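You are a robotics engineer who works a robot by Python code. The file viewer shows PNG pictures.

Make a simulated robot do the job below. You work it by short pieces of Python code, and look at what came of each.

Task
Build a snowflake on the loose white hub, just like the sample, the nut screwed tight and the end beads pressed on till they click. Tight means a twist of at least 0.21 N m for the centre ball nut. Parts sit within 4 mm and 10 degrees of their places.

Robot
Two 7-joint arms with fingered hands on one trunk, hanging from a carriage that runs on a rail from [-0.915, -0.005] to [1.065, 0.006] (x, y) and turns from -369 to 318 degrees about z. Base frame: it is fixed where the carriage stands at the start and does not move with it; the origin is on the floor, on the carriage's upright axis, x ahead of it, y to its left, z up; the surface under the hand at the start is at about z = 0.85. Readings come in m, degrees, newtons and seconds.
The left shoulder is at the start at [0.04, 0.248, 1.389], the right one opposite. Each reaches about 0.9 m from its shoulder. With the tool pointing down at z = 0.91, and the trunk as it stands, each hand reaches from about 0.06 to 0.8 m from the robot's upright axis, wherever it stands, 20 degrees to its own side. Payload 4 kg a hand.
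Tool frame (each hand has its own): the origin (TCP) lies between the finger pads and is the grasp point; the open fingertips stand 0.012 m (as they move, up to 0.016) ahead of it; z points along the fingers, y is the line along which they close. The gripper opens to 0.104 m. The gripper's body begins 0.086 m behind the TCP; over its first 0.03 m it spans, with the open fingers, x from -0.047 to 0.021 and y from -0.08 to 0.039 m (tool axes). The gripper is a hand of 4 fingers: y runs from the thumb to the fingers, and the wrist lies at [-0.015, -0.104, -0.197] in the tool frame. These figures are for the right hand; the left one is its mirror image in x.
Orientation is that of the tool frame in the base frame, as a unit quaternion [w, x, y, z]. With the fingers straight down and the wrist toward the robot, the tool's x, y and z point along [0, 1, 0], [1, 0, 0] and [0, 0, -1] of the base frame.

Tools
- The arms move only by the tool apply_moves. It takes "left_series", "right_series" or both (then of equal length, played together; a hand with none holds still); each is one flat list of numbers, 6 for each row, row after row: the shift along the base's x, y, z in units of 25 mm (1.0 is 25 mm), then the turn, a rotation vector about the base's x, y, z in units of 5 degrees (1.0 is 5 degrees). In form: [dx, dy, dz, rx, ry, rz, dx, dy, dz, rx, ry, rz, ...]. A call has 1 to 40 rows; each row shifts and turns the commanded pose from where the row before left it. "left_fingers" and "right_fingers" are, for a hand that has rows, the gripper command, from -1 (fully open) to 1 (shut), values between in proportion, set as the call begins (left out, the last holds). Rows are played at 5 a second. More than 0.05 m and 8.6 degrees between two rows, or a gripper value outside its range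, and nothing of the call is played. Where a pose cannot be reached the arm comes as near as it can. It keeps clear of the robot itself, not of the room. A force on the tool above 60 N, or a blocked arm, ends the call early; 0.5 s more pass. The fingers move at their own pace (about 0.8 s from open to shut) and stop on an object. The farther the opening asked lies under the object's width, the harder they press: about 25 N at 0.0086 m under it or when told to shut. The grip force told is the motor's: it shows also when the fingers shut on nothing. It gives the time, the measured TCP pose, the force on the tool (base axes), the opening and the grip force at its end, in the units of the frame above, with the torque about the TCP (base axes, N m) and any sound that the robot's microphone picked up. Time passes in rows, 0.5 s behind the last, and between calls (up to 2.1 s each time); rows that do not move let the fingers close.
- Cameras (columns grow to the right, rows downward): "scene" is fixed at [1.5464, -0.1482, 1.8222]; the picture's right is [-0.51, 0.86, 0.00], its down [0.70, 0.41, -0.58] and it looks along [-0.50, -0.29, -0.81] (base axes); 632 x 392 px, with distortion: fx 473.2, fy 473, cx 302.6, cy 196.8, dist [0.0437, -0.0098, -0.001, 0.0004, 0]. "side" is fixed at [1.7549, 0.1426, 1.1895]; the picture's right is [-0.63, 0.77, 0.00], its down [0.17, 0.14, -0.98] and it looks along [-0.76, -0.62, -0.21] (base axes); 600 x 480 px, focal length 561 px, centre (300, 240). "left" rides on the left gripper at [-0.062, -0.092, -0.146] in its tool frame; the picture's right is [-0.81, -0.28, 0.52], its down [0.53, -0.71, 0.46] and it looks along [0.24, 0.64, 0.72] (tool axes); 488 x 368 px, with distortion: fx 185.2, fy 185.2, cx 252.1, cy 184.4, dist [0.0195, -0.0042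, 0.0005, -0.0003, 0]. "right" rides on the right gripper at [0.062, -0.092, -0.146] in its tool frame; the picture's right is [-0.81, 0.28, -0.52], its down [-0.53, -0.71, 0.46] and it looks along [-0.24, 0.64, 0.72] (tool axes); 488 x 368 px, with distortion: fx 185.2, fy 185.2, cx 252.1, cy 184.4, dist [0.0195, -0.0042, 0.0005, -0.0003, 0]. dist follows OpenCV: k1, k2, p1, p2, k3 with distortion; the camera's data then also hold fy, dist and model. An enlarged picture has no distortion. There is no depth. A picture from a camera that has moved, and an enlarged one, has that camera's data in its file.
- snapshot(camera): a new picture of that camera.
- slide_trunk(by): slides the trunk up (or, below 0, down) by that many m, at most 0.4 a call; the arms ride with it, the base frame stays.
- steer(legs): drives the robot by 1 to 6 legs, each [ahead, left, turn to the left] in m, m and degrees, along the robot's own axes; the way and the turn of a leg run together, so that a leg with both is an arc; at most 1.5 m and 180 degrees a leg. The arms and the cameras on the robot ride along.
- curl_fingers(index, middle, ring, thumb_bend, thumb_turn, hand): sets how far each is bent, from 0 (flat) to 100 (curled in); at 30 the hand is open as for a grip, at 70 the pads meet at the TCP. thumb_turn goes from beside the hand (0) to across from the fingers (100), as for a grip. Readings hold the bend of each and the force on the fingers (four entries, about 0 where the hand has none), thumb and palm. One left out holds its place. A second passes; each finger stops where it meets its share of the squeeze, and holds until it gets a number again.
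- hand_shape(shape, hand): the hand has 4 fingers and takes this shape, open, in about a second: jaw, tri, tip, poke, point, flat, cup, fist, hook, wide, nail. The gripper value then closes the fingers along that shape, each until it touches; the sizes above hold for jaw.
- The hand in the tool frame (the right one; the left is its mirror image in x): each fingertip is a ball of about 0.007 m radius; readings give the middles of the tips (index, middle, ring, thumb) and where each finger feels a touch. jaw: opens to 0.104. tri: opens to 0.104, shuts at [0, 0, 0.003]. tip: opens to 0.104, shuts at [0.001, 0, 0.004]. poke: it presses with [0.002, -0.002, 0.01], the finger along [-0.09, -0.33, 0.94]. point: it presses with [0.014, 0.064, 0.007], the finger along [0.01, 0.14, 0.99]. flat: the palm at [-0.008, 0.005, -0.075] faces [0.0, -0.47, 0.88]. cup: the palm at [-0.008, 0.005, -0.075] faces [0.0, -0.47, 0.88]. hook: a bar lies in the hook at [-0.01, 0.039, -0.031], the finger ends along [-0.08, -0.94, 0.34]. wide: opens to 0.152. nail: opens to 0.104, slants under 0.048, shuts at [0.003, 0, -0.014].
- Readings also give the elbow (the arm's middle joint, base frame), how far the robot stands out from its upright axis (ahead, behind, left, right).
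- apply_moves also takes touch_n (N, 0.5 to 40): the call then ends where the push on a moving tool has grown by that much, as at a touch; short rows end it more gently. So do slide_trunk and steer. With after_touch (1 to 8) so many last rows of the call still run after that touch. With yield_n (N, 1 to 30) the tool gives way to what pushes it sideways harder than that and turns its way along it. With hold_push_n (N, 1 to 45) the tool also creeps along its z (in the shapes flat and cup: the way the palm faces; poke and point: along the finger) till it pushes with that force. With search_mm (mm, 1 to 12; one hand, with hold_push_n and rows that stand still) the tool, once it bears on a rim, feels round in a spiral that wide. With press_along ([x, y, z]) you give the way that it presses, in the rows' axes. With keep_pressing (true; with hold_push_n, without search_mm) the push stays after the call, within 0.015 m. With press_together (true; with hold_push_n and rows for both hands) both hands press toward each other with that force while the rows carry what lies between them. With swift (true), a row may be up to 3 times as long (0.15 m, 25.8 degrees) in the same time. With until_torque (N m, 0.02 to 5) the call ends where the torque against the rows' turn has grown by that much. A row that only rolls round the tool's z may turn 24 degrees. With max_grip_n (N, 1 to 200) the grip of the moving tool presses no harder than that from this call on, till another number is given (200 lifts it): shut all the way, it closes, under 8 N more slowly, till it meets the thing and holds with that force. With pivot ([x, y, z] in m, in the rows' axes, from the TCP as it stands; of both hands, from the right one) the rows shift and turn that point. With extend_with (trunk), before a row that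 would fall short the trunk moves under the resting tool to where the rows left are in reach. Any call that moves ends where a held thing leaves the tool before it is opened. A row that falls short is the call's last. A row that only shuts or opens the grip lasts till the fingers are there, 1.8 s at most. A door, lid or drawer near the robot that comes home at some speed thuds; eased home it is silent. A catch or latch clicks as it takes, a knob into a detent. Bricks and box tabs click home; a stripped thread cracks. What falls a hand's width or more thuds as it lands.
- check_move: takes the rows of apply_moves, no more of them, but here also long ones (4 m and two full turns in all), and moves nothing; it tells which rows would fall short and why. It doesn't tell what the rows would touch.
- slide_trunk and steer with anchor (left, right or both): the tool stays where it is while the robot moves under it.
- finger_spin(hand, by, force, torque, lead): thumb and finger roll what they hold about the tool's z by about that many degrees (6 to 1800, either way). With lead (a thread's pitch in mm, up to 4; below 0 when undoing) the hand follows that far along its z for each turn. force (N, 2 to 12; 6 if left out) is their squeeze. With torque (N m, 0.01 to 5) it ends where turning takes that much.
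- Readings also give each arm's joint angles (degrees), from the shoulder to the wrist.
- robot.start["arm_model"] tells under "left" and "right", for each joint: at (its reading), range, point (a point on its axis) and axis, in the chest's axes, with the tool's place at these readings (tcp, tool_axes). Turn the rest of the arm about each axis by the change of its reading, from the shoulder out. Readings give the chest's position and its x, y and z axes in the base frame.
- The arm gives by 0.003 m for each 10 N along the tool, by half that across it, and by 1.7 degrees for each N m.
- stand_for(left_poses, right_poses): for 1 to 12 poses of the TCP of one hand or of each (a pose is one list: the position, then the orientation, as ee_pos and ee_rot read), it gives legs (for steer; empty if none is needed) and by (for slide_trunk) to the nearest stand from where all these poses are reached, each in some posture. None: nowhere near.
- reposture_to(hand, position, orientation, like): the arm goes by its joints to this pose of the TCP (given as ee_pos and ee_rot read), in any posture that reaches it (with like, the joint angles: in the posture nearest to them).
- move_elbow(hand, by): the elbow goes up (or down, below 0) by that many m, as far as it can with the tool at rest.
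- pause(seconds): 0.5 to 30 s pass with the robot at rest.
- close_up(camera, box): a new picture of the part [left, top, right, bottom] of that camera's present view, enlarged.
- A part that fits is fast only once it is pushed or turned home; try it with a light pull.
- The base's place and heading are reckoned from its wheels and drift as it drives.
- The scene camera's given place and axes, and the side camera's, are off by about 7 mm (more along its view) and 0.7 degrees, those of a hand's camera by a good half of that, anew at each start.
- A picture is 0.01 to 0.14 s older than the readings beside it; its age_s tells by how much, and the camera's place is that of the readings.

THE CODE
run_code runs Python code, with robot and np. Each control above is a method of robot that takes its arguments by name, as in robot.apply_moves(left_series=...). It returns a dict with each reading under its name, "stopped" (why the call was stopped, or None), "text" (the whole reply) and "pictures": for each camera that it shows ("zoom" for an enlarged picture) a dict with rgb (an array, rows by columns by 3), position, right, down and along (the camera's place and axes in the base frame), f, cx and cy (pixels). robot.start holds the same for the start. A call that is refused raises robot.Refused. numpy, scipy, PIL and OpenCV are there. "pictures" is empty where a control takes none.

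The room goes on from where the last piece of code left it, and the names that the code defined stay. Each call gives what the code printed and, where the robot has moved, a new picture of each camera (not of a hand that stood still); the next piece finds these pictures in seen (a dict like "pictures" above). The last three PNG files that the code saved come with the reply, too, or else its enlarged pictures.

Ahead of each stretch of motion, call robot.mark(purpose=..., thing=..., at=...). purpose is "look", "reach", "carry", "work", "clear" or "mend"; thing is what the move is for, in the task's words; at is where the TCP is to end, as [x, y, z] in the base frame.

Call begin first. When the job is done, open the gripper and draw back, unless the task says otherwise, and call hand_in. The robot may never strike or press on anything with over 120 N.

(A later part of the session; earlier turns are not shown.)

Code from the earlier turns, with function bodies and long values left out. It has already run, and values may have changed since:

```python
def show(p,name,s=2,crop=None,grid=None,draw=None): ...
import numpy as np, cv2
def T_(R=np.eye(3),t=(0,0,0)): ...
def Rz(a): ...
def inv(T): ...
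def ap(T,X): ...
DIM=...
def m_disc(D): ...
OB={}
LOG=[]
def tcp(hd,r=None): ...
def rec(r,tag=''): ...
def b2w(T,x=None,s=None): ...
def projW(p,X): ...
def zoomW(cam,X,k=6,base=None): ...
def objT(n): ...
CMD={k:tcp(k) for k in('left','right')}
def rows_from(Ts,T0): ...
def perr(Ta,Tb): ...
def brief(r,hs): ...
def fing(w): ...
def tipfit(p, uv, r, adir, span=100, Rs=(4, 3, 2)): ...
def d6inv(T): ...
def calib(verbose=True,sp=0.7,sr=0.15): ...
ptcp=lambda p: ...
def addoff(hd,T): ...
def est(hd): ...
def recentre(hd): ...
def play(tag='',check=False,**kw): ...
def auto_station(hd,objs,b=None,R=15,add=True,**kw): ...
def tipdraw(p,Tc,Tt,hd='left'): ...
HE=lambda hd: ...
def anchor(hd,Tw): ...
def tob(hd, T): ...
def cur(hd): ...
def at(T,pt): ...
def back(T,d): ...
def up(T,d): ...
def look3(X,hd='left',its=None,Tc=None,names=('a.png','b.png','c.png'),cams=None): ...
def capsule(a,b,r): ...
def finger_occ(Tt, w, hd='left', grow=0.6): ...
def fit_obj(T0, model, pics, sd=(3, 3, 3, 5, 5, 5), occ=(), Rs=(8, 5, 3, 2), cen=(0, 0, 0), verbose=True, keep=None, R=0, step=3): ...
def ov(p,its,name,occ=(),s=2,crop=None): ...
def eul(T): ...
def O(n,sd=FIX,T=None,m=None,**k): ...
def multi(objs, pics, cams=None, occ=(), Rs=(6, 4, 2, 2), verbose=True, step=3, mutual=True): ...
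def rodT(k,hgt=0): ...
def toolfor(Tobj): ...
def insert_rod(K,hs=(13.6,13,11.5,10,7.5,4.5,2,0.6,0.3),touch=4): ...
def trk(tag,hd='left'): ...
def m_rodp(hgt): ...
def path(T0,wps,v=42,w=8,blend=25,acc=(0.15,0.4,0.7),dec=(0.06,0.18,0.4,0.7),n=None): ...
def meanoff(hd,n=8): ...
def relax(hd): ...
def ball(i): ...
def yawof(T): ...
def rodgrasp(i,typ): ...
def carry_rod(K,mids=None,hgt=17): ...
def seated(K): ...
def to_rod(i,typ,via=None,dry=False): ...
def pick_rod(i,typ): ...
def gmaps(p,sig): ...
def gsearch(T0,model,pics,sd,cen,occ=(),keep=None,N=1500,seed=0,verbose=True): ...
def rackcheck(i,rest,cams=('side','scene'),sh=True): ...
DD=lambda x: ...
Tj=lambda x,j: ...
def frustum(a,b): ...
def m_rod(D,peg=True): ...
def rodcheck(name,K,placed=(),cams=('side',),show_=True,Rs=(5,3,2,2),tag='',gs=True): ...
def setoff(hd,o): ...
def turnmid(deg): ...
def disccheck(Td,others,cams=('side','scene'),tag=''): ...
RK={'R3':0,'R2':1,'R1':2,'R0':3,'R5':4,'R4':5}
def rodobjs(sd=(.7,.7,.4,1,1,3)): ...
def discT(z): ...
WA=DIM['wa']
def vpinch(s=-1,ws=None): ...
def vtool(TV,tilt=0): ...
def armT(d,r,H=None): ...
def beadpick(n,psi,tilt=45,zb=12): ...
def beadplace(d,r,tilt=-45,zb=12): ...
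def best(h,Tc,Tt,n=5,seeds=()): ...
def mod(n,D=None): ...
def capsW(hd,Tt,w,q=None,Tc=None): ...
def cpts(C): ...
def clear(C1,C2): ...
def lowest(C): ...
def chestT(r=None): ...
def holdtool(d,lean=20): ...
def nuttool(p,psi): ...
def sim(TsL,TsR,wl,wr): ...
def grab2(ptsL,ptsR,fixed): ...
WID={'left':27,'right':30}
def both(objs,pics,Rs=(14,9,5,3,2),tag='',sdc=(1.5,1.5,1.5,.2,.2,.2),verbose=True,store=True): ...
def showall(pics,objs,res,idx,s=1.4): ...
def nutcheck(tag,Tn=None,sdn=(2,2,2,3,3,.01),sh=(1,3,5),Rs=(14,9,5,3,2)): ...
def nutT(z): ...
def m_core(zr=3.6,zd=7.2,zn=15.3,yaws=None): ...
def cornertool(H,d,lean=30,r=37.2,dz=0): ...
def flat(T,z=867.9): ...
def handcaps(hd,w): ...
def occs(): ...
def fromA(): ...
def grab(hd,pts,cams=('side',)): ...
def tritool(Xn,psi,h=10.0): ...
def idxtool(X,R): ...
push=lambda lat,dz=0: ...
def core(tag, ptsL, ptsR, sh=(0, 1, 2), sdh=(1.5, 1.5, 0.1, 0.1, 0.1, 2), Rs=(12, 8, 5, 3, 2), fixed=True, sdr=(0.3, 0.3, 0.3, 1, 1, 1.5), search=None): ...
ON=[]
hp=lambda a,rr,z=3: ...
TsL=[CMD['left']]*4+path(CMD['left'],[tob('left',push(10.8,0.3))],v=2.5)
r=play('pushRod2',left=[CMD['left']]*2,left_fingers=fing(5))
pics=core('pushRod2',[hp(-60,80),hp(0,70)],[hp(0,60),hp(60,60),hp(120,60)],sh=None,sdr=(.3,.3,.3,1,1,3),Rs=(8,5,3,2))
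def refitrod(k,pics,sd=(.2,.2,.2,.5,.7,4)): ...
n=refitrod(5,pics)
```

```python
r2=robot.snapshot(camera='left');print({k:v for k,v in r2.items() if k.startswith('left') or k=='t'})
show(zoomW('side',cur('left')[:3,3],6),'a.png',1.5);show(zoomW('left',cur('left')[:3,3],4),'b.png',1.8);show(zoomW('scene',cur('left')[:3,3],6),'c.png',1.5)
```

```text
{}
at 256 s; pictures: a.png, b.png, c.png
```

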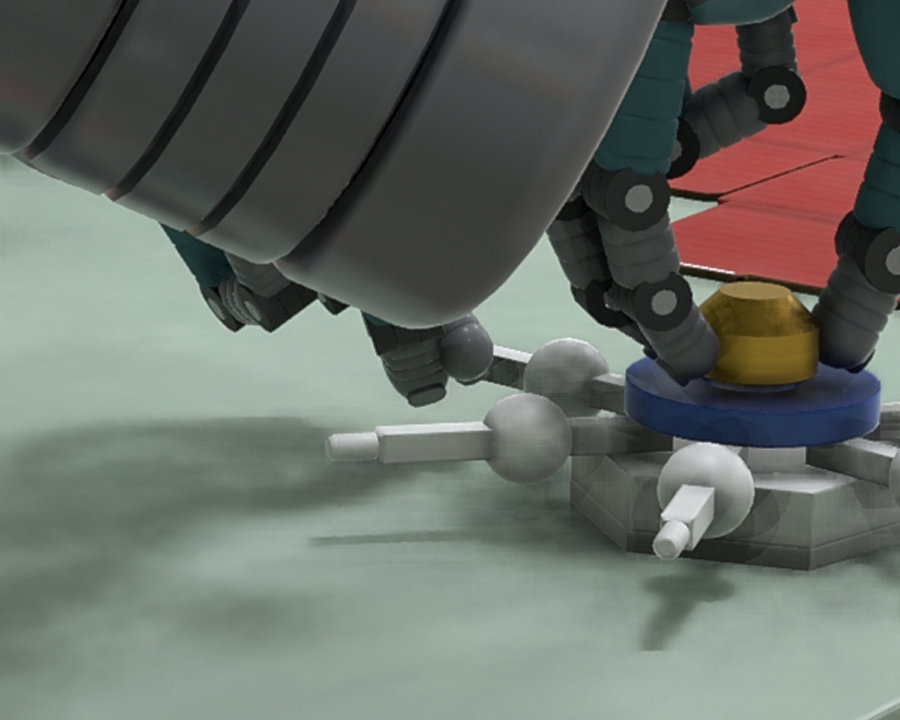

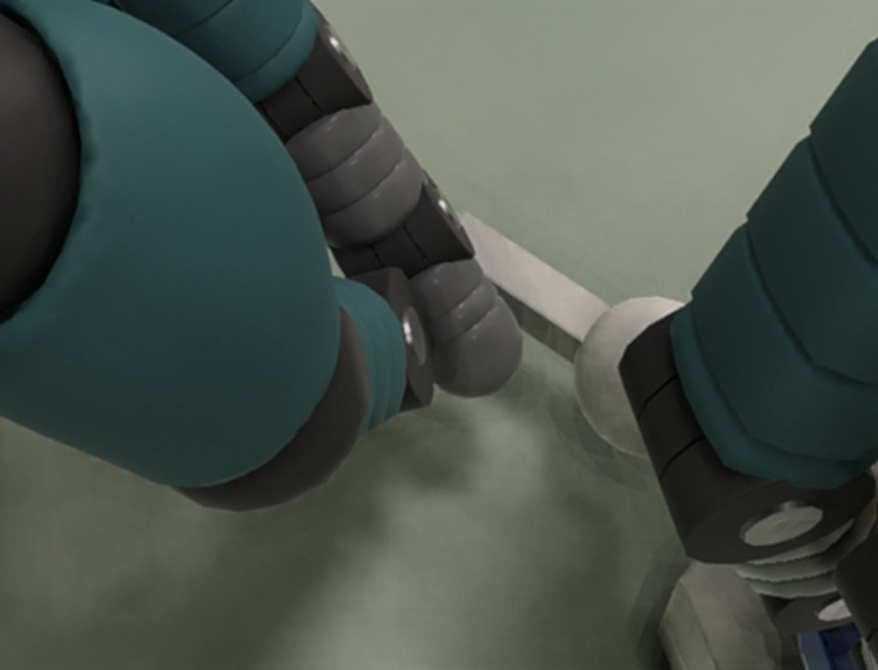

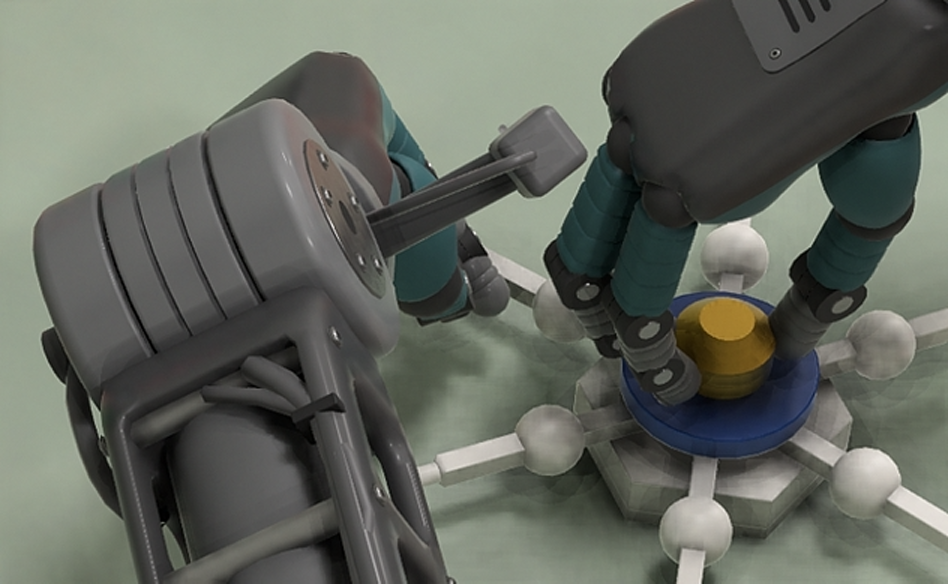

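```python
RL=cur('left')[:3,:3]
push=lambda lat,dz=0,w=23:at(T_(RL,ap(rodT(5),(60,lat,0.3+dz))),(-0.5,w/2+6.5,3.7))
T1=tob('left',push(21,1));print(perr(T1,CMD['left']).round(1));sim([T1,tob('left',push(10.5))],[CMD['right']]*2,23,29)
robot.mark(purpose='mend',thing='skewed rod',at=(tob('left',push(10.8))[:3,3]/1000).round(4).tolist())
r=play('backRod',left=path(CMD['left'],[T1],v=10,acc=(.5,),dec=(.5,)))
r=play('pushRod3',left=[T1]*2+path(T1,[tob('left',push(10.8))],v=3.5),left_fingers=fing(23));WID['left']=23;print(r['left_fingertips'],r.get('left_touch'))
OB['R4']=rodT(5,.1)@T_(Rz(1.5))
pics=core('pushRod3',[hp(-60,80),hp(0,70)],[hp(0,60),hp(60,60),hp(120,60)],sh=None,sdr=(.3,.3,.3,1,1,3),Rs=(14,9,5,3,2),search=(1,1,.1,.1,.1,2))
n=refitrod(5,pics)
ov(pics[0],[(OB[n],m_rod(DIM,False))],'a.png',occs(),1.5);ov(pics[6],[(OB[n],m_rod(DIM,False)),(OB['hub'],m_core())],'b.png',occs(),1.5)
```

```text
[16.3  5.8  1.1  0.  -0.   0. ]
clear [27.1, 20.9] margin 40 42
left W [ 786.4 -496.2  874.2] meas-cmd [ 1.72 -2.07 -1.78  0.   -0.17 -0.04] F [-0.5, 0.4, 1.0] M [0.0, 0.0, -0.03] w 0.0028 g 0.1 ff [0.0, 0.0, 0.0, 0.0, 0.0, 0.1] elb [1.2031, -0.2477, 1.0654] q [17.9, 17.7, -35.5, 83.8, 51.0, -48.0, 10.0]
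t 257.3 chest [0.9409, 0.0061, 1.3597] stopped None ["left joints allow a turn about the tool's z of: [80.0, -150.0]"]
left W [ 773.9 -494.3  873.5] meas-cmd [-0.74 -1.91 -1.47  0.   -0.17 -0.04] F [-0.2, 0.4, -0.4] M [0.0, 0.03, -0.02] w 0.0242 g 0.0 ff [0.1, 0.0, 0.0, 0.0, 0.0, 0.1] elb [1.1941, -0.2498, 1.0656] q [18.4, 16.4, -36.0, 82.9, 49.8, -47.8, 10.8]
t 260.4 chest [0.9407, 0.006, 1.3597] stopped None ["left joints allow a turn about the tool's z of: [80.0, -140.0]"]
[[-0.0005, 0.019, 0.0043], [0.0086, -0.0039, -0.0471], [0.0257, -0.0063, -0.0553], [0.0001, -0.0197, 0.0025]] None
search [-0.53  0.14  0.03  0.   -0.01  0.21] score 1.94
n 3096 med 0.31 worst 1.01
left err [ 1.31  0.2  -0.99  0.08 -0.09  0.12] true-cmd [ 1.3   0.14 -1.37  0.14 -0.31 -0.01]
right err [-0.11  0.07  0.03 -0.01  0.14 -0.09] true-cmd [-0.23 -2.64  1.35 -0.42  0.28 -0.37]
hub [ 764.69 -420.67  867.93  -39.59    0.02    0.06] nut [ 0.03  0.06 15.17] tips {0: [0.9, 0.3], 1: [0.2, 0.0], 2: [0.0, 0.2], 3: [0.8, 0.3], 4: [0.8, 0.8], 5: [-0.4, 0.6]}
search [-0.1  -0.04 -0.07 -0.05 -0.24 -0.34] score 1.9
fit n,med: [(215, 0.3), (0, 0), (0, 0), (0, 0), (0, 0), (63, 0.34), (73, 0.59)]
d [-0.18  0.12 -0.05 -0.33 -0.32  0.07] sd [0.1  0.14 0.15 0.41 0.3  0.21]
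5 [-0.28  0.07 -0.12 -0.26 -0.56 -0.39] [76.7 -0.3  0.6]
at 260 s; pictures: scene, left, side, a.png, b.png
```

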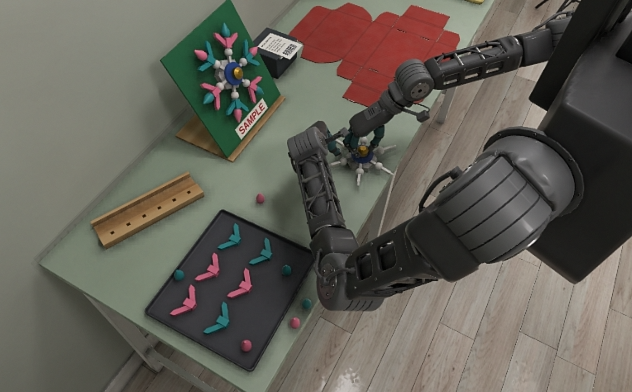

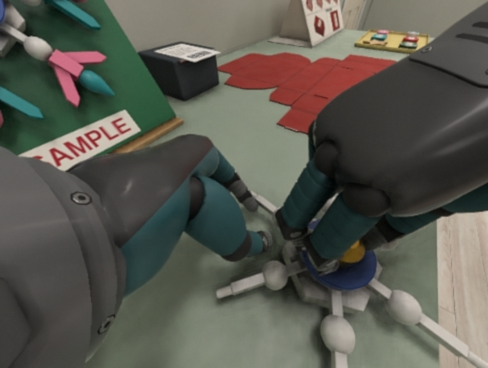

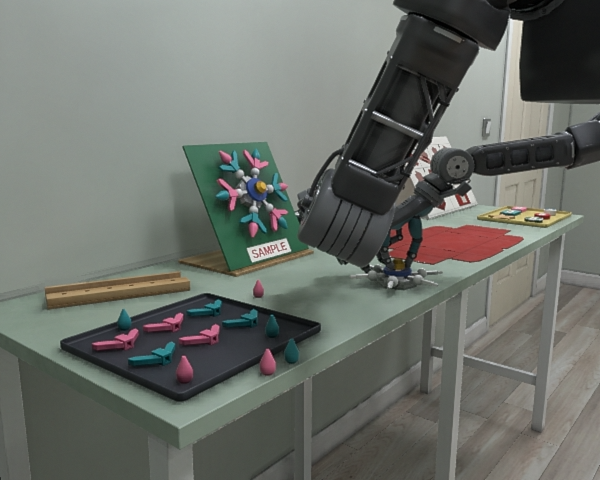

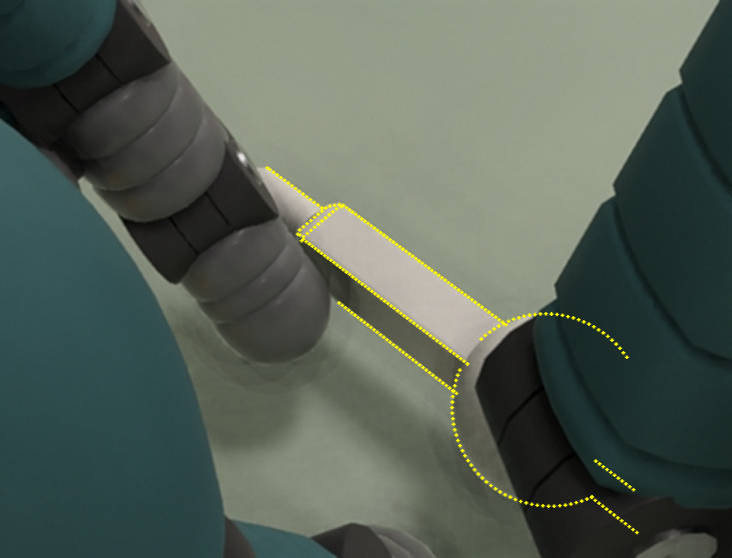

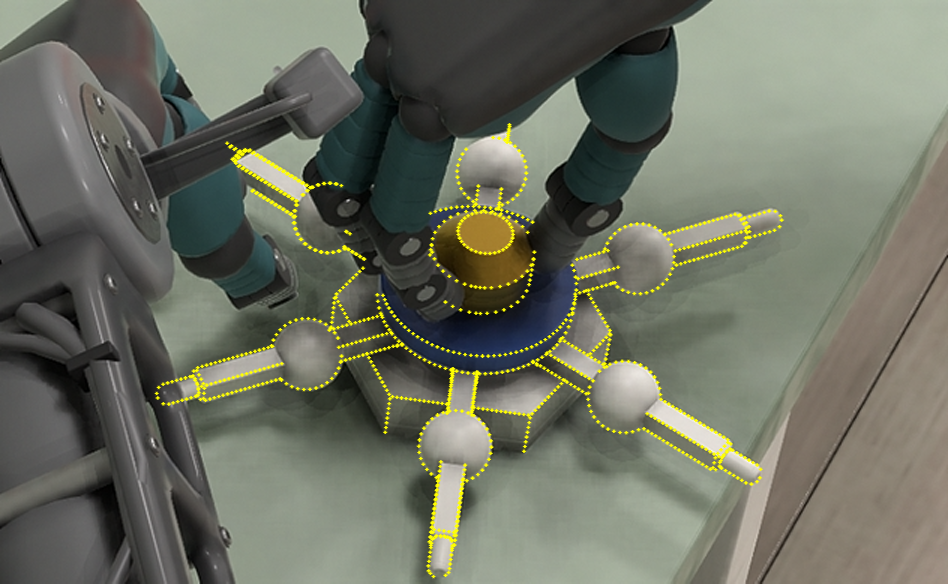

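```python
relax('left')
def asmcaps(H=None,on=True):
    H=objT('hub') if H is None else H;C=[]
    for k in range(6):
        R=H@T_(Rz(60*k));C+=[(ap(R,(20,0,3.6)),ap(R,(97,0,3.6)),4.5),(ap(R,(53.8,0,3.6)),)*2+(10.4,)]
    for k in range(12): C+=[(ap(H@T_(Rz(30*k)),(25.6,0,11.2)),ap(H@T_(Rz(30*k+30)),(25.6,0,11.2)),4.)]
    for n in (ON if on else []):
        T=H@inv(objT('hub'))@objT(n)
        if n[0]=='V':
            C+=[(ap(T,(6,0,0)),ap(T,(18,0,0)),9.)]+[(ap(T,(DIM['wx'],s*7.5,0)),ap(T,(DIM['wx']+35*np.cos(np.radians(WA)),s*(7.5+35*np.sin(np.radians(WA))),0)),5.8) for s in(1,-1)]
        else: C+=[(ap(T,(0,0,9)),ap(T,(0,0,14)),10.5),(ap(T,(0,0,14)),ap(T,(0,0,29)),5.)]
    return C
H=flat(OB['hub']);TLh=cornertool(H,yawof(H),31,r=37.6,dz=2.0)
T0=cur('left')
wl=[T_(t=Rz(yawof(H)+30)@[3,0,0]+[0,0,26])@T0,back(TLh,27),TLh]
TsL=path(CMD['left'],[tob('left',T) for T in wl],v=15,w=6,blend=10)
sim(TsL,[CMD['right']]*len(TsL),23,29)
print([clear(capsW('left',b2w(T),23),asmcaps()) for T in TsL])
```

```text
clear [20.3, 18.8, 17.7, 11.3, 7.5, 3.2, 3.7, 5.0, 4.9, 5.3, 5.4] margin 40 42
[(np.float64(-0.6), 0, 10), (np.float64(2.2), 0, 10), (np.float64(10.0), 0, 10), (np.float64(15.2), 3, 1), (np.float64(10.5), 3, 1), (np.float64(12.4), 3, 1), (np.float64(12.9), 3, 1), (np.float64(5.3), 3, 12), (np.float64(1.3), 3, 12), (np.float64(-0.1), 3, 12), (np.float64(-0.4), 3, 12)]
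at 260 s; pictures: none, as the robot has not moved
```

```python
wl=[T_(t=Rz(yawof(H)+30)@[5,0,0]+[0,0,25])@T0,T_(t=Rz(yawof(H))@[6,0,0])@back(TLh,25),TLh]
TsL=path(CMD['left'],[tob('left',T) for T in wl],v=15,w=6,blend=10)
sim(TsL,[CMD['right']]*len(TsL),23,29)
print([clear(capsW('left',b2w(T),23),asmcaps())[0].item() for T in TsL])
robot.mark(purpose='reach',thing='white hub',at=(TsL[-1][:3,3]/1000).round(4).tolist())
r=play('toCorner',left=TsL);print(r['left_fingertips'],r.get('left_touch'))
pics=core('toCorner',[hp(0,30),hp(60,70),hp(120,60)],[hp(0,60),hp(60,60),hp(120,60)],sh=(0,6,7))
tips=ap(inv(OB['hub'])@cur('left'),np.array(r['left_fingertips'])[[0,3]]*1000);print(tips.round(1),np.hypot(tips[:,0],tips[:,1]))
```

```text
clear [20.4, 19.2, 18.6, 13.2, 11.0, 7.7, 6.7, 6.4, 5.5, 5.4, 5.4] margin 40 42
[-0.5, 2.6, 10.6, 13.4, 8.8, 10.9, 10.6, 6.0, 1.7, 0.0, -0.4]
left W [ 788.5 -443.9  881.9] meas-cmd [-2.35 -1.24  0.93  0.11  0.02 -0.15] F [-0.1, 0.1, 0.8] M [0.06, -0.05, 0.01] w 0.0233 g 0.0 ff [0.0, 0.0, 0.0, 0.0, 1.6, 0.1] elb [1.2274, -0.2148, 1.0572] q [10.5, 20.0, -36.4, 95.5, 42.1, -48.4, 17.5]
t 263.0 chest [0.9407, 0.006, 1.3598] stopped None ["left joints allow a turn about the tool's z of: [170.0, -80.0]"]
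[[-0.0005, 0.019, 0.0043], [0.0086, -0.0039, -0.0471], [0.0257, -0.0063, -0.0553], [0.0, -0.0193, 0.0028]] [None, None, None, [0.0058, -0.0213, 0.0107]]
n 3278 med 0.31 worst 0.57
left err [-0.67 -0.04  0.29 -0.08  0.06 -0.05] true-cmd [-0.56 -0.27 -0.15 -0.01 -0.17 -0.13]
right err [-0.14 -0.06 -0.17  0.06 -0.05  0.08] true-cmd [-0.37 -2.66  1.27 -0.37  0.23 -0.27]
hub [ 764.48 -420.58  867.93  -39.49    0.02    0.03] nut [ 0.05  0.07 15.2 ] tips {0: [1.0, 0.3], 1: [0.3, 0.1], 2: [-0.0, 0.3], 3: [0.8, 0.3], 4: [0.8, 0.9], 5: [-0.2, 0.6]}
[[ 31.4 -19.8   9.4]
 [ 32.7  18.5  10.4]] [37.1554 37.5961]
at 263 s; pictures: scene, left, side, a.png, b.png, c.png
```

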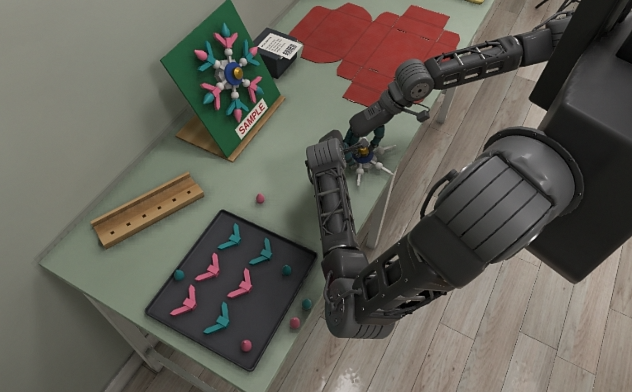

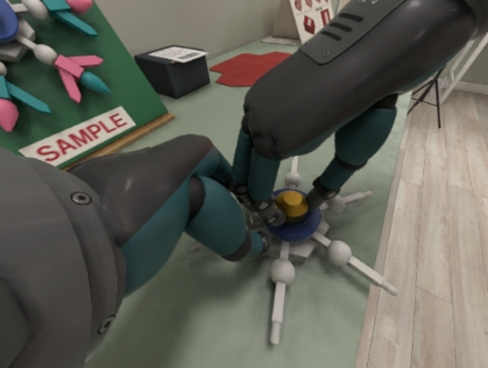

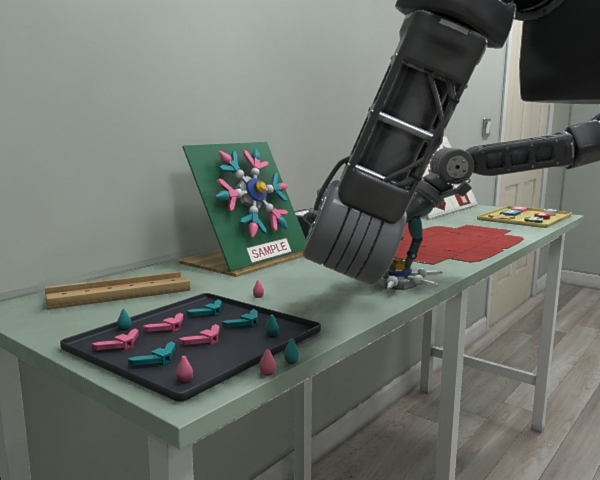

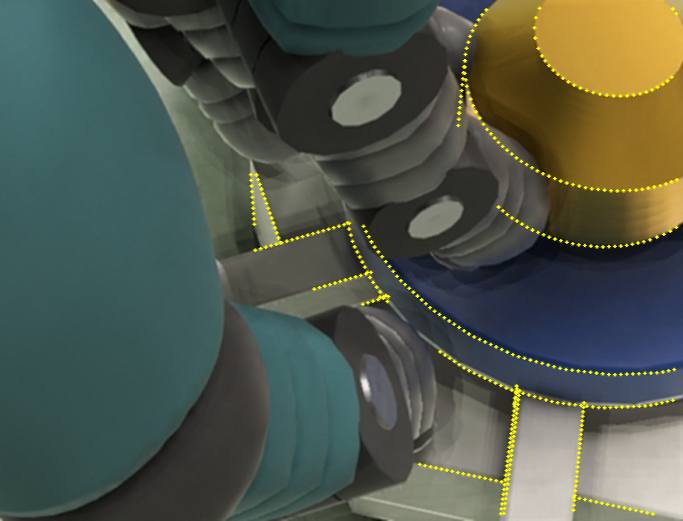

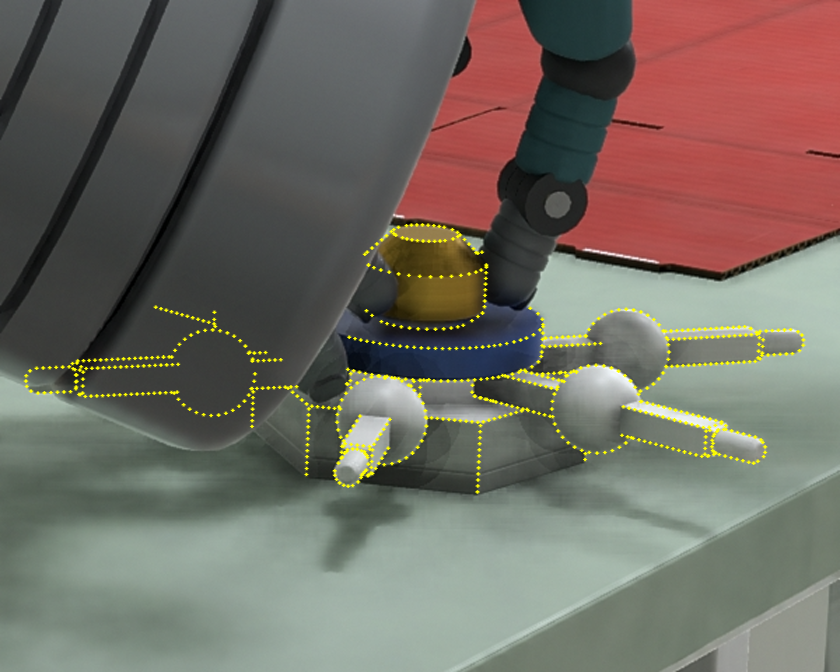

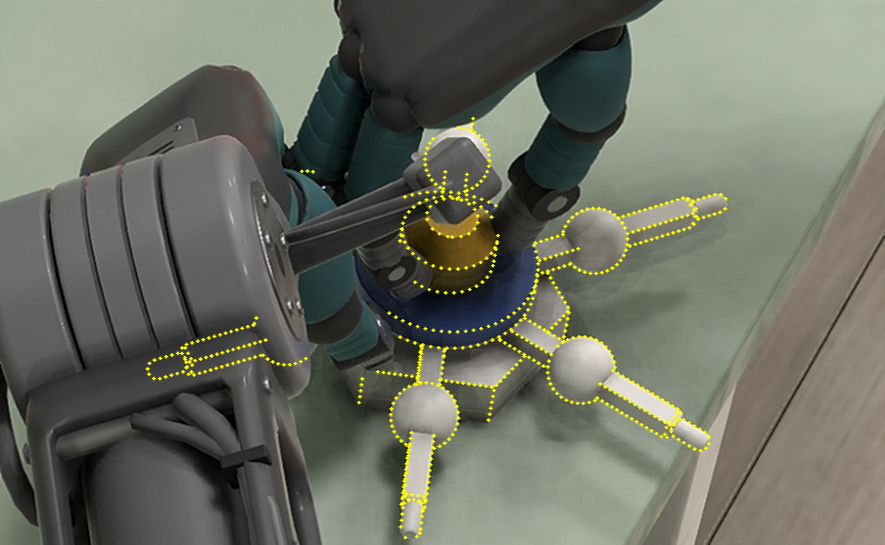

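```python
robot.mark(purpose='work',thing='white hub',at=(CMD['left'][:3,3]/1000).round(4).tolist())
r=play('pressHub',left=[CMD['left']]*5,hold_push_n=15,press_along=[0,0,-1],keep_pressing=True);print(r['left_fingertips'],r.get('left_touch'));brief(r,('right',))
setoff('left',np.zeros(6))
pics=core('pressHub',[hp(0,30),hp(60,70),hp(120,60)],[hp(0,60),hp(60,60),hp(120,60)],sh=(0,6,7),Rs=(20,14,9,5,3,2))
tips=ap(inv(OB['hub'])@cur('left'),np.array(r['left_fingertips'])[[0,3]]*1000);print(tips.round(1),np.hypot(tips[:,0],tips[:,1]))
```

```text
left W [ 789.9 -445.2  880.4] meas-cmd [-0.95 -2.54 -0.57  0.4   0.07 -0.13] F [4.3, -0.4, 17.7] M [0.32, -0.25, -0.1] w 0.0208 g 0.1 ff [0.1, 0.0, 0.1, 0.0, 16.7, 0.0] elb [1.2277, -0.2186, 1.058] q [10.8, 20.1, -36.4, 94.9, 42.8, -48.4, 17.2]
t 264.5 chest [0.9409, 0.0055, 1.3598] stopped None ["left joints allow a turn about the tool's z of: [160.0, -80.0]"]
[[0.0001, 0.0179, 0.0033], [0.0086, -0.0039, -0.0471], [0.0257, -0.0063, -0.0553], [-0.0019, -0.0196, 0.0044]] [None, None, None, [0.003, -0.0209, 0.0125]]
right W [ 764.2 -418.5  896. ] meas-cmd [-1.25 -0.85  0.51 -0.24  0.2  -0.14] F [-2.8, 1.2, 0.2] M [0.04, 0.02, 0.04] w 0.0215 g 25.2 ff [10.5, 13.0, 0.1, 0.0, 23.3, 0.0] elb [0.4616, -0.0769, 1.1626] q [42.6, 38.1, -75.1, 101.7, 52.0, -44.7, -1.6]
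t 264.5 chest [0.9409, 0.0055, 1.3598] stopped None ["left joints allow a turn about the tool's z of: [160.0, -80.0]"]
n 3245 med 0.3 worst 0.38
left err [ 1.15 -0.69 -0.42 -0.08 -0.2  -0.04] true-cmd [ 1.15 -0.69 -0.42 -0.08 -0.2  -0.04]
right err [-0.35 -0.56 -0.06  0.02  0.03  0.06] true-cmd [-0.7  -3.24  1.22 -0.32  0.34 -0.24]
hub [ 764.   -420.94  867.91  -39.23    0.1    -0.02] nut [ 0.13  0.05 15.19] tips {0: [0.9, 0.2], 1: [0.3, -0.0], 2: [-0.0, 0.3], 3: [0.7, 0.3], 4: [0.7, 0.7], 5: [-0.2, 0.6]}
[[ 34.9 -20.1   9. ]
 [ 32.9  17.4   9.2]] [40.2803 37.2298]
at 265 s; pictures: scene, side, a.png, b.png, c.png
```

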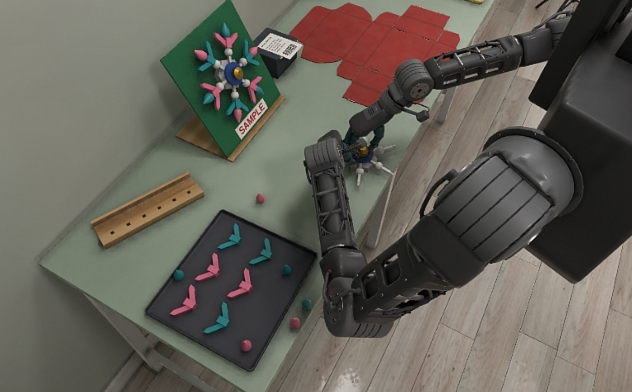

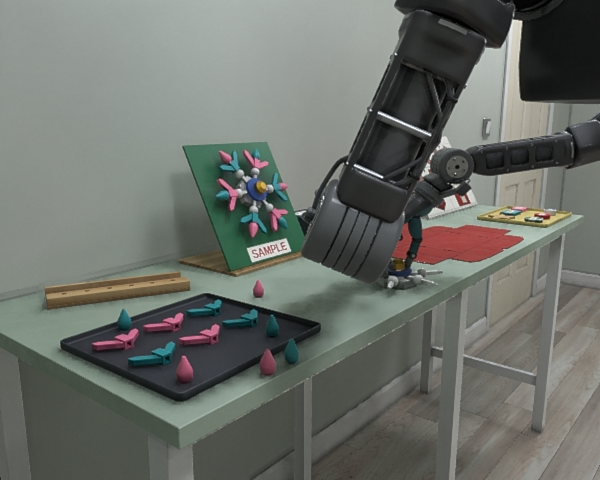

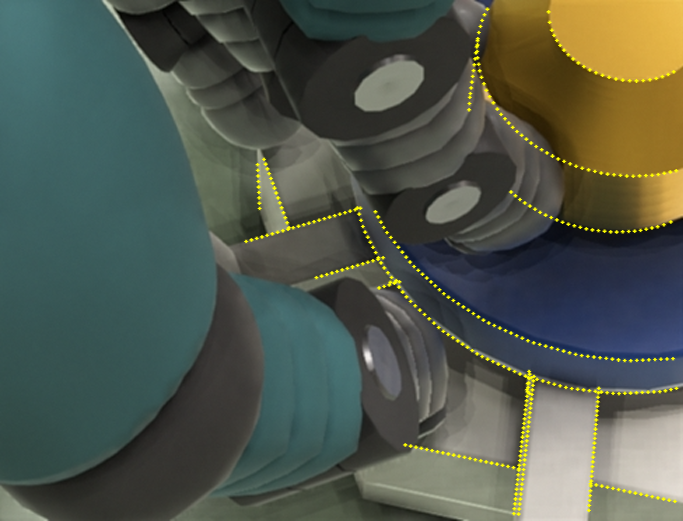

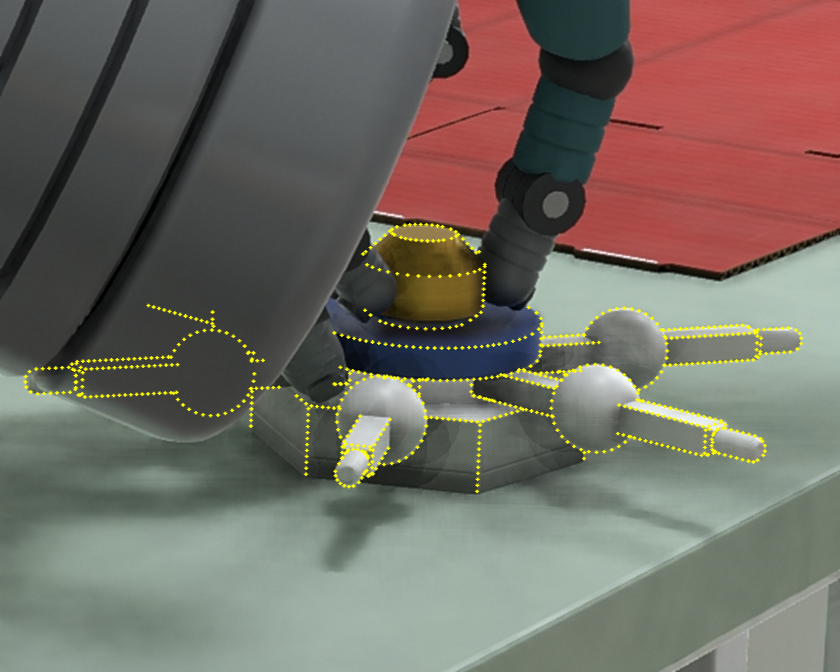

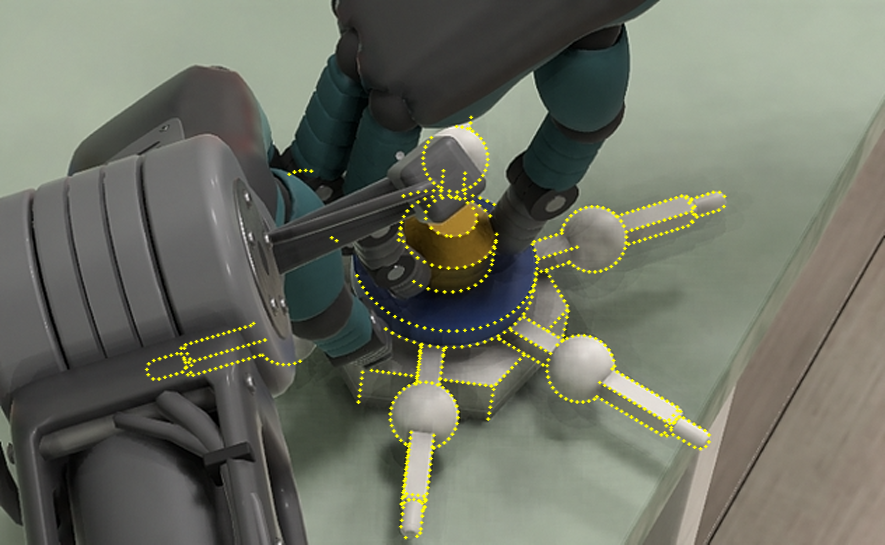

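```python
def turn(hd,ang,step,X=None):
    X=objT('nut')[:3,3] if X is None else X;T0=cur(hd);n=int(round(abs(ang)/step))
    return [tob(hd,T_(t=X)@T_(Rz(ang*(i+1)/n))@T_(t=-X)@T0) for i in range(n)]
TsR=turn('right',-60,2.0);sim([CMD['left']]*len(TsR[::3]),TsR[::3],22,29)
psi0=yawof(cur('right'));yh0=yawof(OB['hub']);rel0=inv(cur('right'))@OB['nut']
robot.mark(purpose='work',thing='centre ball nut',at=(TsR[-1][:3,3]/1000).round(4).tolist())
CM0=CMD['right'].copy()
r=play('tighten',right=TsR,until_torque=0.28);print(r['right_fingertips'],r.get('right_touch'));brief(r,('left',));print('turned',perr(tcp('right'),CM0).round(2))
```

```text
clear [5.1, 6.0, 7.3, 8.8, 10.0, 10.0, 9.2, 8.9, 8.9, 9.4] margin 43 35
right W [ 766.9 -416.   896.1] meas-cmd [ 1.66  2.24  0.61 -0.16 -0.5  10.06] F [0.2, 4.0, 0.0] M [0.05, -0.02, 0.23] w 0.021 g 25.3 ff [12.3, 10.4, 0.0, 0.0, 24.9, 0.0] elb [0.5224, -0.0486, 1.097] q [26.8, 29.0, -64.8, 108.3, 6.9, -70.9, 56.4]
t 272.4 chest [0.9408, 0.0054, 1.359] stopped stopped in row 27 (right hand): the torque grew by the amount asked; the commanded pose is now the measured one ["right joints allow a turn about the tool's z of: [50.0, -220.0]", 'stopped in row 27 (right hand): the torque grew by the amount asked; the commanded pose is now the measured one']
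[[0.009, 0.016, 0.0025], [-0.01, 0.0171, 0.003], [-0.0253, -0.0037, -0.066], [-0.0013, -0.02, 0.0027]] [[0.0059, 0.0118, 0.0028], [-0.0081, 0.0131, 0.0028], None, [-0.0011, -0.016, 0.0023]]
left W [ 789.7 -447.6  880.1] meas-cmd [-0.2  -2.4  -0.3  -0.34  0.36  0.14] F [0.3, -3.1, 15.5] M [0.23, -0.21, -0.06] w 0.0241 g 0.1 ff [0.1, 0.0, 0.1, 0.0, 15.3, 0.1] elb [1.2261, -0.217, 1.0585] q [10.9, 19.9, -36.4, 94.7, 42.7, -48.0, 17.1]
t 272.4 chest [0.9408, 0.0054, 1.359] stopped stopped in row 27 (right hand): the torque grew by the amount asked; the commanded pose is now the measured one ["right joints allow a turn about the tool's z of: [50.0, -220.0]", 'stopped in row 27 (right hand): the torque grew by the amount asked; the commanded pose is now the measured one']
turned [  1.45   1.65   0.61   0.53  -0.24 -49.94]
at 272 s; pictures: scene, right, left, side
```

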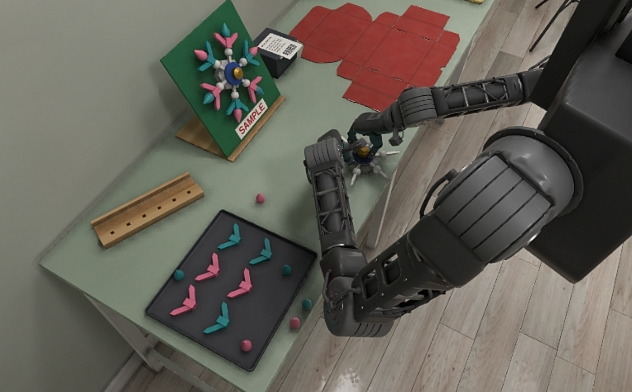

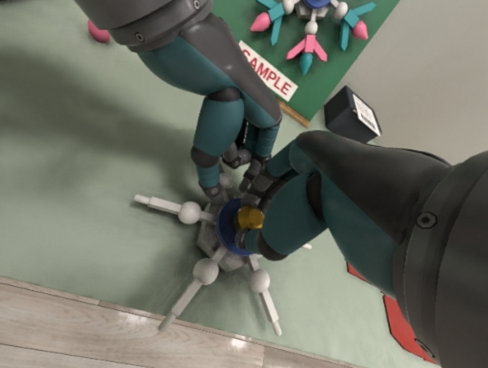

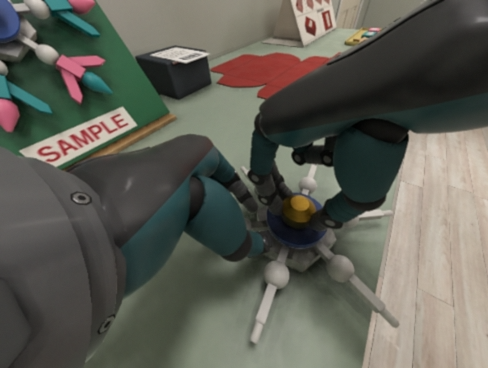

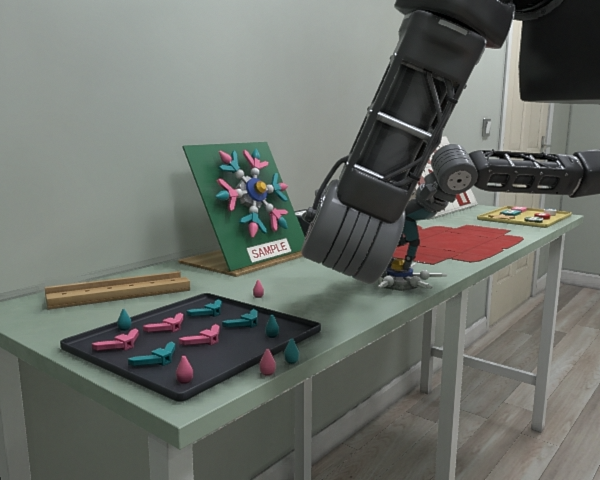

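```python
setoff('right',np.zeros(6))
pics=core('tight',[hp(0,0,15),hp(60,70),hp(120,60)],[hp(0,0,15),hp(60,60),hp(120,60)],sh=(0,6,7),Rs=(22,14,9,5,3,2),search=(2,2,.1,.1,.1,6))
print('nut in right',ap(inv(cur('right'))@OB['nut'],(0,0,10)).round(2))
print(clear(capsW('left',cur('left'),23),capsW('right',cur('right'),29)))
```

```text
search [ -1.04   3.58  -0.02   0.01  -0.05 -11.88] score 1.46
n 3616 med 0.35 worst 0.47
left err [-1.3  -1.64  0.66 -0.22  0.28  0.04] true-cmd [-0.24 -2.37  0.09 -0.22  0.03 -0.02]
right err [ 0.33 -2.6   0.82 -0.08  0.15 -0.01] true-cmd [ 0.33 -2.6   0.82 -0.08  0.15 -0.01]
hub [ 765.61 -417.38  867.95  -51.      0.12    0.04] nut [ 0.02  0.06 15.1 ] tips {0: [0.4, 0.0], 1: [-0.1, -0.2], 2: [-0.4, 0.3], 3: [0.4, 0.4], 4: [0.5, 0.4], 5: [-0.9, 0.7]}
nut in right [-1.65 -0.99  3.91]
(np.float64(10.9), 0, 0)
at 272 s; pictures: a.png, b.png, c.png
```

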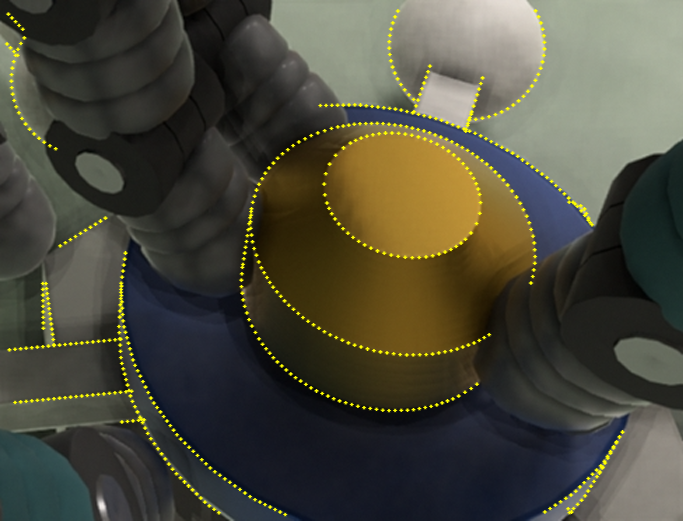

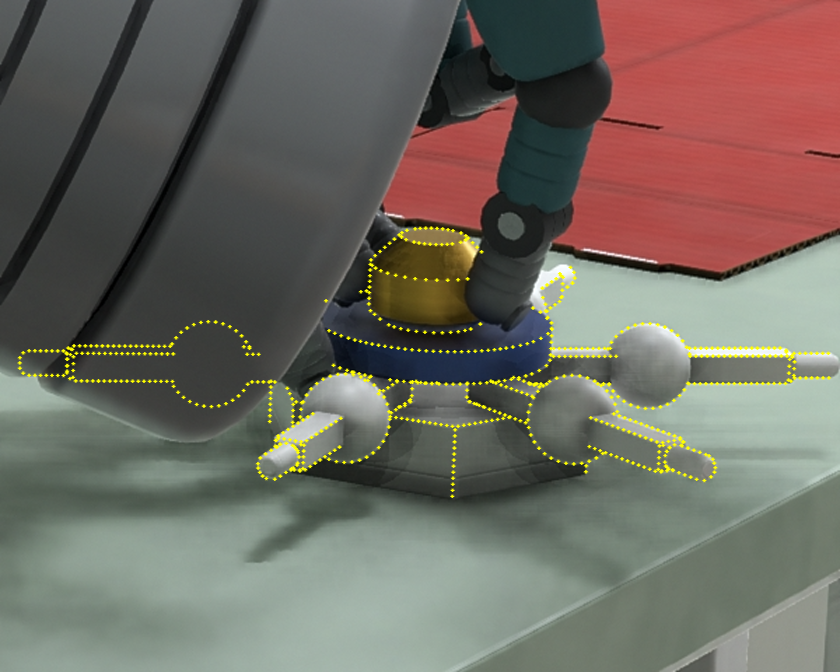

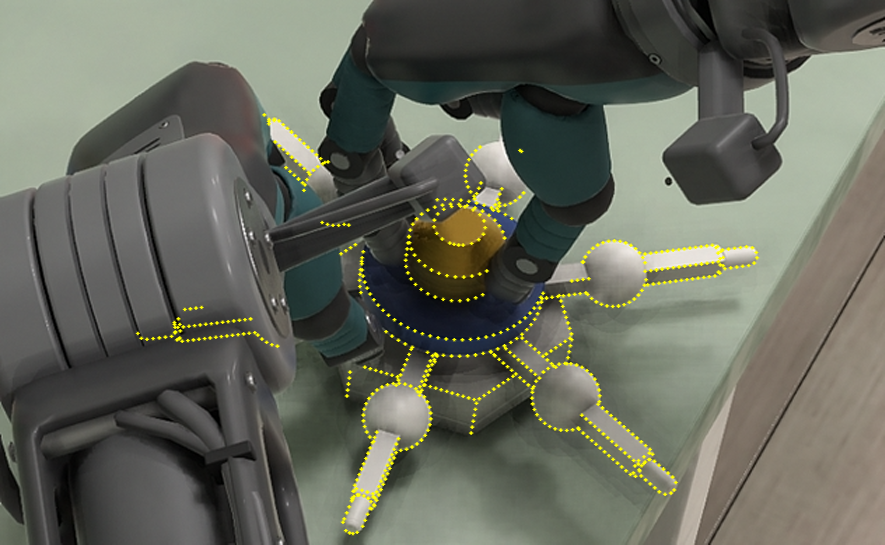

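```python
ms=[]
for i in range(3):
    r=rec(robot.pause(seconds=0.5),'pause');ms.append(r['right_moment']+r['left_moment']);print(r['t'],r['right_moment'],r['right_force'],r['left_force'],r['right_finger forces'],r['left_finger forces'])
print(np.mean(ms,0));print(r['text'])
print('free Mz',np.array([l['right_moment'][2] for t,l in LOG if 'right_moment' in l and l['t']<260]).round(2)[-30:])
```

```text
272.9 [0.0, 0.01, 0.21] [0.6, 3.7, 0.2] [0.7, -3.7, 16.2] [12.4, 10.4, 0.1, 0.0, 25.1, 0.1] [0.1, 0.1, 0.0, 0.0, 16.9, 0.1]
273.4 [0.02, 0.02, 0.23] [-0.5, 4.3, 0.1] [0.2, -3.6, 14.6] [12.2, 10.3, 0.1, 0.0, 24.9, 0.0] [0.0, 0.0, 0.0, 0.0, 15.1, 0.1]
273.9 [-0.01, 0.02, 0.25] [1.2, 4.0, 0.1] [0.4, -3.4, 14.5] [12.6, 9.9, 0.1, 0.0, 25.0, 0.1] [0.0, 0.0, 0.1, 0.0, 14.1, 0.1]
[ 0.0033  0.0167  0.23    0.2033 -0.2067 -0.0667]
t: 273.9
left_ee_pos: [0.7919, -0.4415, 0.8811]
left_ee_rot: [-0.089, 0.904, -0.33, -0.256]
left_force: [0.4, -3.4, 14.5]
left_mean force: [0.76, -3.28, 14.91]
left_still pressing with: 15
left_moment: [0.18, -0.22, -0.07]
left_width: 0.0255
left_gripper_force: 0.1
left_shape: tip
left_bend: [60.0, 93.0, 95.0, 59.0, 100.0]
left_finger forces: [0.0, 0.0, 0.1, 0.0, 14.1, 0.1]
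left_fingertips: [[0.0001, 0.0188, 0.0036], [0.0086, -0.0039, -0.0471], [0.0257, -0.0063, -0.0553], [-0.0006, -0.0205, 0.0019]]
left_touch: [-, -, -, [0.0063, -0.0209, 0.011]]
left_joint angles: [10.9, 19.9, -36.4, 94.7, 42.6, -48.1, 17.2]
left_elbow: [1.2261, -0.217, 1.0585]
right_ee_pos: [0.7692, -0.4096, 0.8965]
right_ee_rot: [-0.004, 0.999, -0.048, 0.005]
right_force: [1.2, 4.0, 0.1]
right_mean force: [0.43, 4.09, 0.16]
right_moment: [-0.01, 0.02, 0.25]
right_width: 0.021
right_gripper_force: 25.4
right_shape: tri
right_bend: [64.0, 63.0, 100.0, 62.0, 100.0]
right_finger forces: [12.6, 9.9, 0.1, 0.0, 25.0, 0.1]
right_fingertips: [[0.009, 0.016, 0.0025], [-0.01, 0.0171, 0.003], [-0.0253, -0.0037, -0.066], [0.0003, -0.0199, 0.0023]]
right_touch: [[0.0066, 0.0125, 0.0028], [-0.0082, 0.0131, 0.0024], -, [-0.0002, -0.0152, 0.0031]]
right_joint angles: [26.8, 29.0, -64.8, 108.3, 7.0, -71.0, 56.4]
right_elbow: [0.5224, -0.0486, 1.097]
trunk travel left (down, up): [-0.481, 0.282]
robot x, y, heading: [0.9366, 0.0089, -108.4]
stands out: [0.534, 0.094, 0.42, 0.455]
chest position: [0.9407, 0.0056, 1.3589]
chest axes: [[-0.3136, -0.9495, 0.0005], [0.9495, -0.3136, 0.0], [0.0001, 0.0004, 1.0]]
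free Mz [-0.02  0.01  0.03  0.    0.01 -0.01  0.    0.05  0.03  0.03 -0.02  0.03 -0.01  0.   -0.02  0.01  0.02  0.02  0.    0.04  0.03  0.03  0.    0.03  0.01 -0.02
 -0.03  0.    0.01 -0.01]
at 274 s; pictures: scene, side
```

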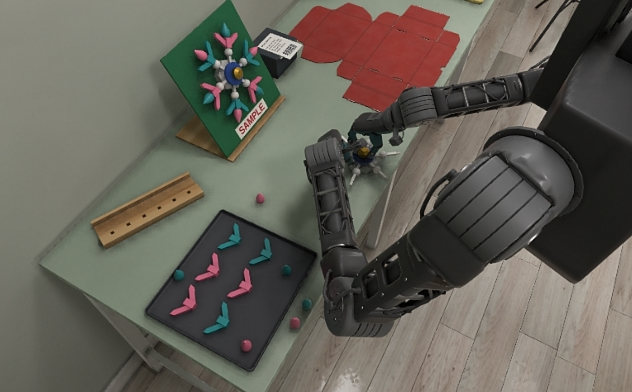

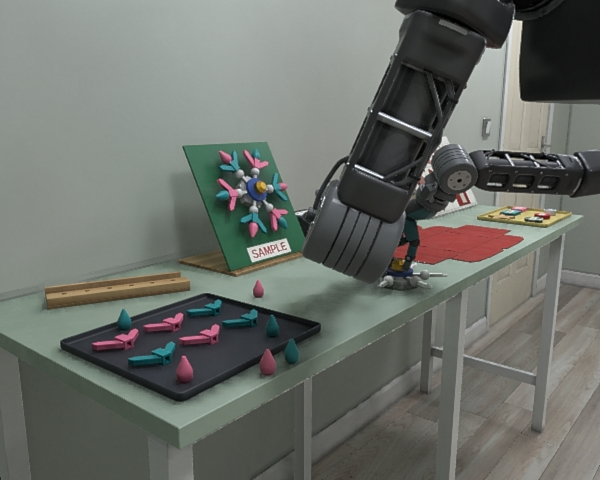

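```python
tips=ap(inv(OB['hub'])@cur('left'),np.array(r['left_fingertips'])[[0,3]]*1000);print(tips.round(1))
X=OB['nut'][:3,3];T0=cur('right');n=9
TsR=[tob('right',T_(t=X+np.array([-0.7,-2.5,0])*(i+1)/n)@T_(Rz(-1.5*(i+1)))@T_(t=-X)@T0) for i in range(n)]
sim([CMD['left']]*3,TsR[2::3],22,29);CM0=CMD['right'].copy();y0=yawof(OB['hub']);yr0=yawof(cur('right'))
robot.mark(purpose='work',thing='centre ball nut',at=(TsR[-1][:3,3]/1000).round(4).tolist())
r=play('tighten2',right=TsR,until_torque=0.10);print(r['right_fingertips'],r.get('right_touch'));brief(r,('left',));print('turned',perr(tcp('right'),CM0).round(2))
pics=core('tight2',[hp(0,0,15),hp(60,70),hp(120,60)],[hp(0,0,15),hp(60,60),hp(120,60)],sh=(0,6,7),Rs=(22,14,9,5,3,2),search=(2,2,.1,.1,.1,4))
print('hub turned',yawof(OB['hub'])-y0,'hand',yawof(cur('right'))-yr0)
```

```text
[[ 40.5 -19.    9.5]
 [ 33.   19.6  11.1]]
clear [10.1, 10.0, 5.8] margin 43 35
right W [ 768.1 -417.6  896.4] meas-cmd [2.23 1.23 0.3  0.47 0.04 5.45] F [-0.3, 6.1, 1.7] M [0.07, -0.02, 0.28] w 0.0204 g 25.5 ff [11.7, 10.3, 0.0, 0.0, 25.2, 0.1] elb [0.5336, -0.05, 1.0887] q [25.3, 26.0, -63.6, 107.8, 2.8, -76.8, 62.2]
t 277.1 chest [0.9407, 0.0055, 1.3589] stopped stopped in row 7 (right hand): the torque grew by the amount asked; the commanded pose is now the measured one ["right joints allow a turn about the tool's z of: [40.0, -230.0]", 'stopped in row 7 (right hand): the torque grew by the amount asked; the commanded pose is now the measured one']
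[[0.009, 0.016, 0.0025], [-0.01, 0.0171, 0.003], [-0.0253, -0.0037, -0.066], [0.0003, -0.0199, 0.0023]] [[0.0059, 0.0125, 0.0026], [-0.0077, 0.0125, 0.0028], None, [-0.0002, -0.0151, 0.0029]]
left W [ 790.1 -447.9  881.1] meas-cmd [ 0.2  -2.7   0.7  -0.38  0.26  0.13] F [1.2, -4.2, 14.3] M [0.2, -0.19, -0.05] w 0.0248 g 0.1 ff [0.0, 0.0, 0.1, 0.1, 14.4, 0.0] elb [1.2261, -0.217, 1.0585] q [10.9, 19.9, -36.4, 94.8, 42.6, -48.1, 17.1]
t 277.1 chest [0.9407, 0.0055, 1.3589] stopped stopped in row 7 (right hand): the torque grew by the amount asked; the commanded pose is now the measured one ["right joints allow a turn about the tool's z of: [40.0, -230.0]", 'stopped in row 7 (right hand): the torque grew by the amount asked; the commanded pose is now the measured one']
turned [ 1.2  -1.6   0.3   0.51  0.11 -8.05]
search [-0.21  0.93  0.09  0.02  0.1  -4.18] score 1.18
n 3541 med 0.56 worst 1.19
left err [-0.94 -0.35 -0.1  -0.66 -0.39  0.22] true-cmd [-1.17 -2.66 -0.06 -1.   -0.26  0.25]
right err [-0.82  1.99  0.11 -0.38 -0.44  0.34] true-cmd [-0.44 -0.56  1.01 -0.48 -0.26  0.3 ]
hub [ 766.34 -416.12  868.29  -55.6     0.9     0.09] nut [ 0.18  0.16 15.27] tips {0: [0.3, -0.2], 1: [-0.2, -0.3], 2: [-0.8, 1.3], 3: [-0.1, 1.8], 4: [0.5, 1.8], 5: [-0.9, 0.6]}
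hub turned -4.6024339325182595 hand -7.70925826003647
at 277 s; pictures: scene, right, side, a.png, b.png, c.png
```

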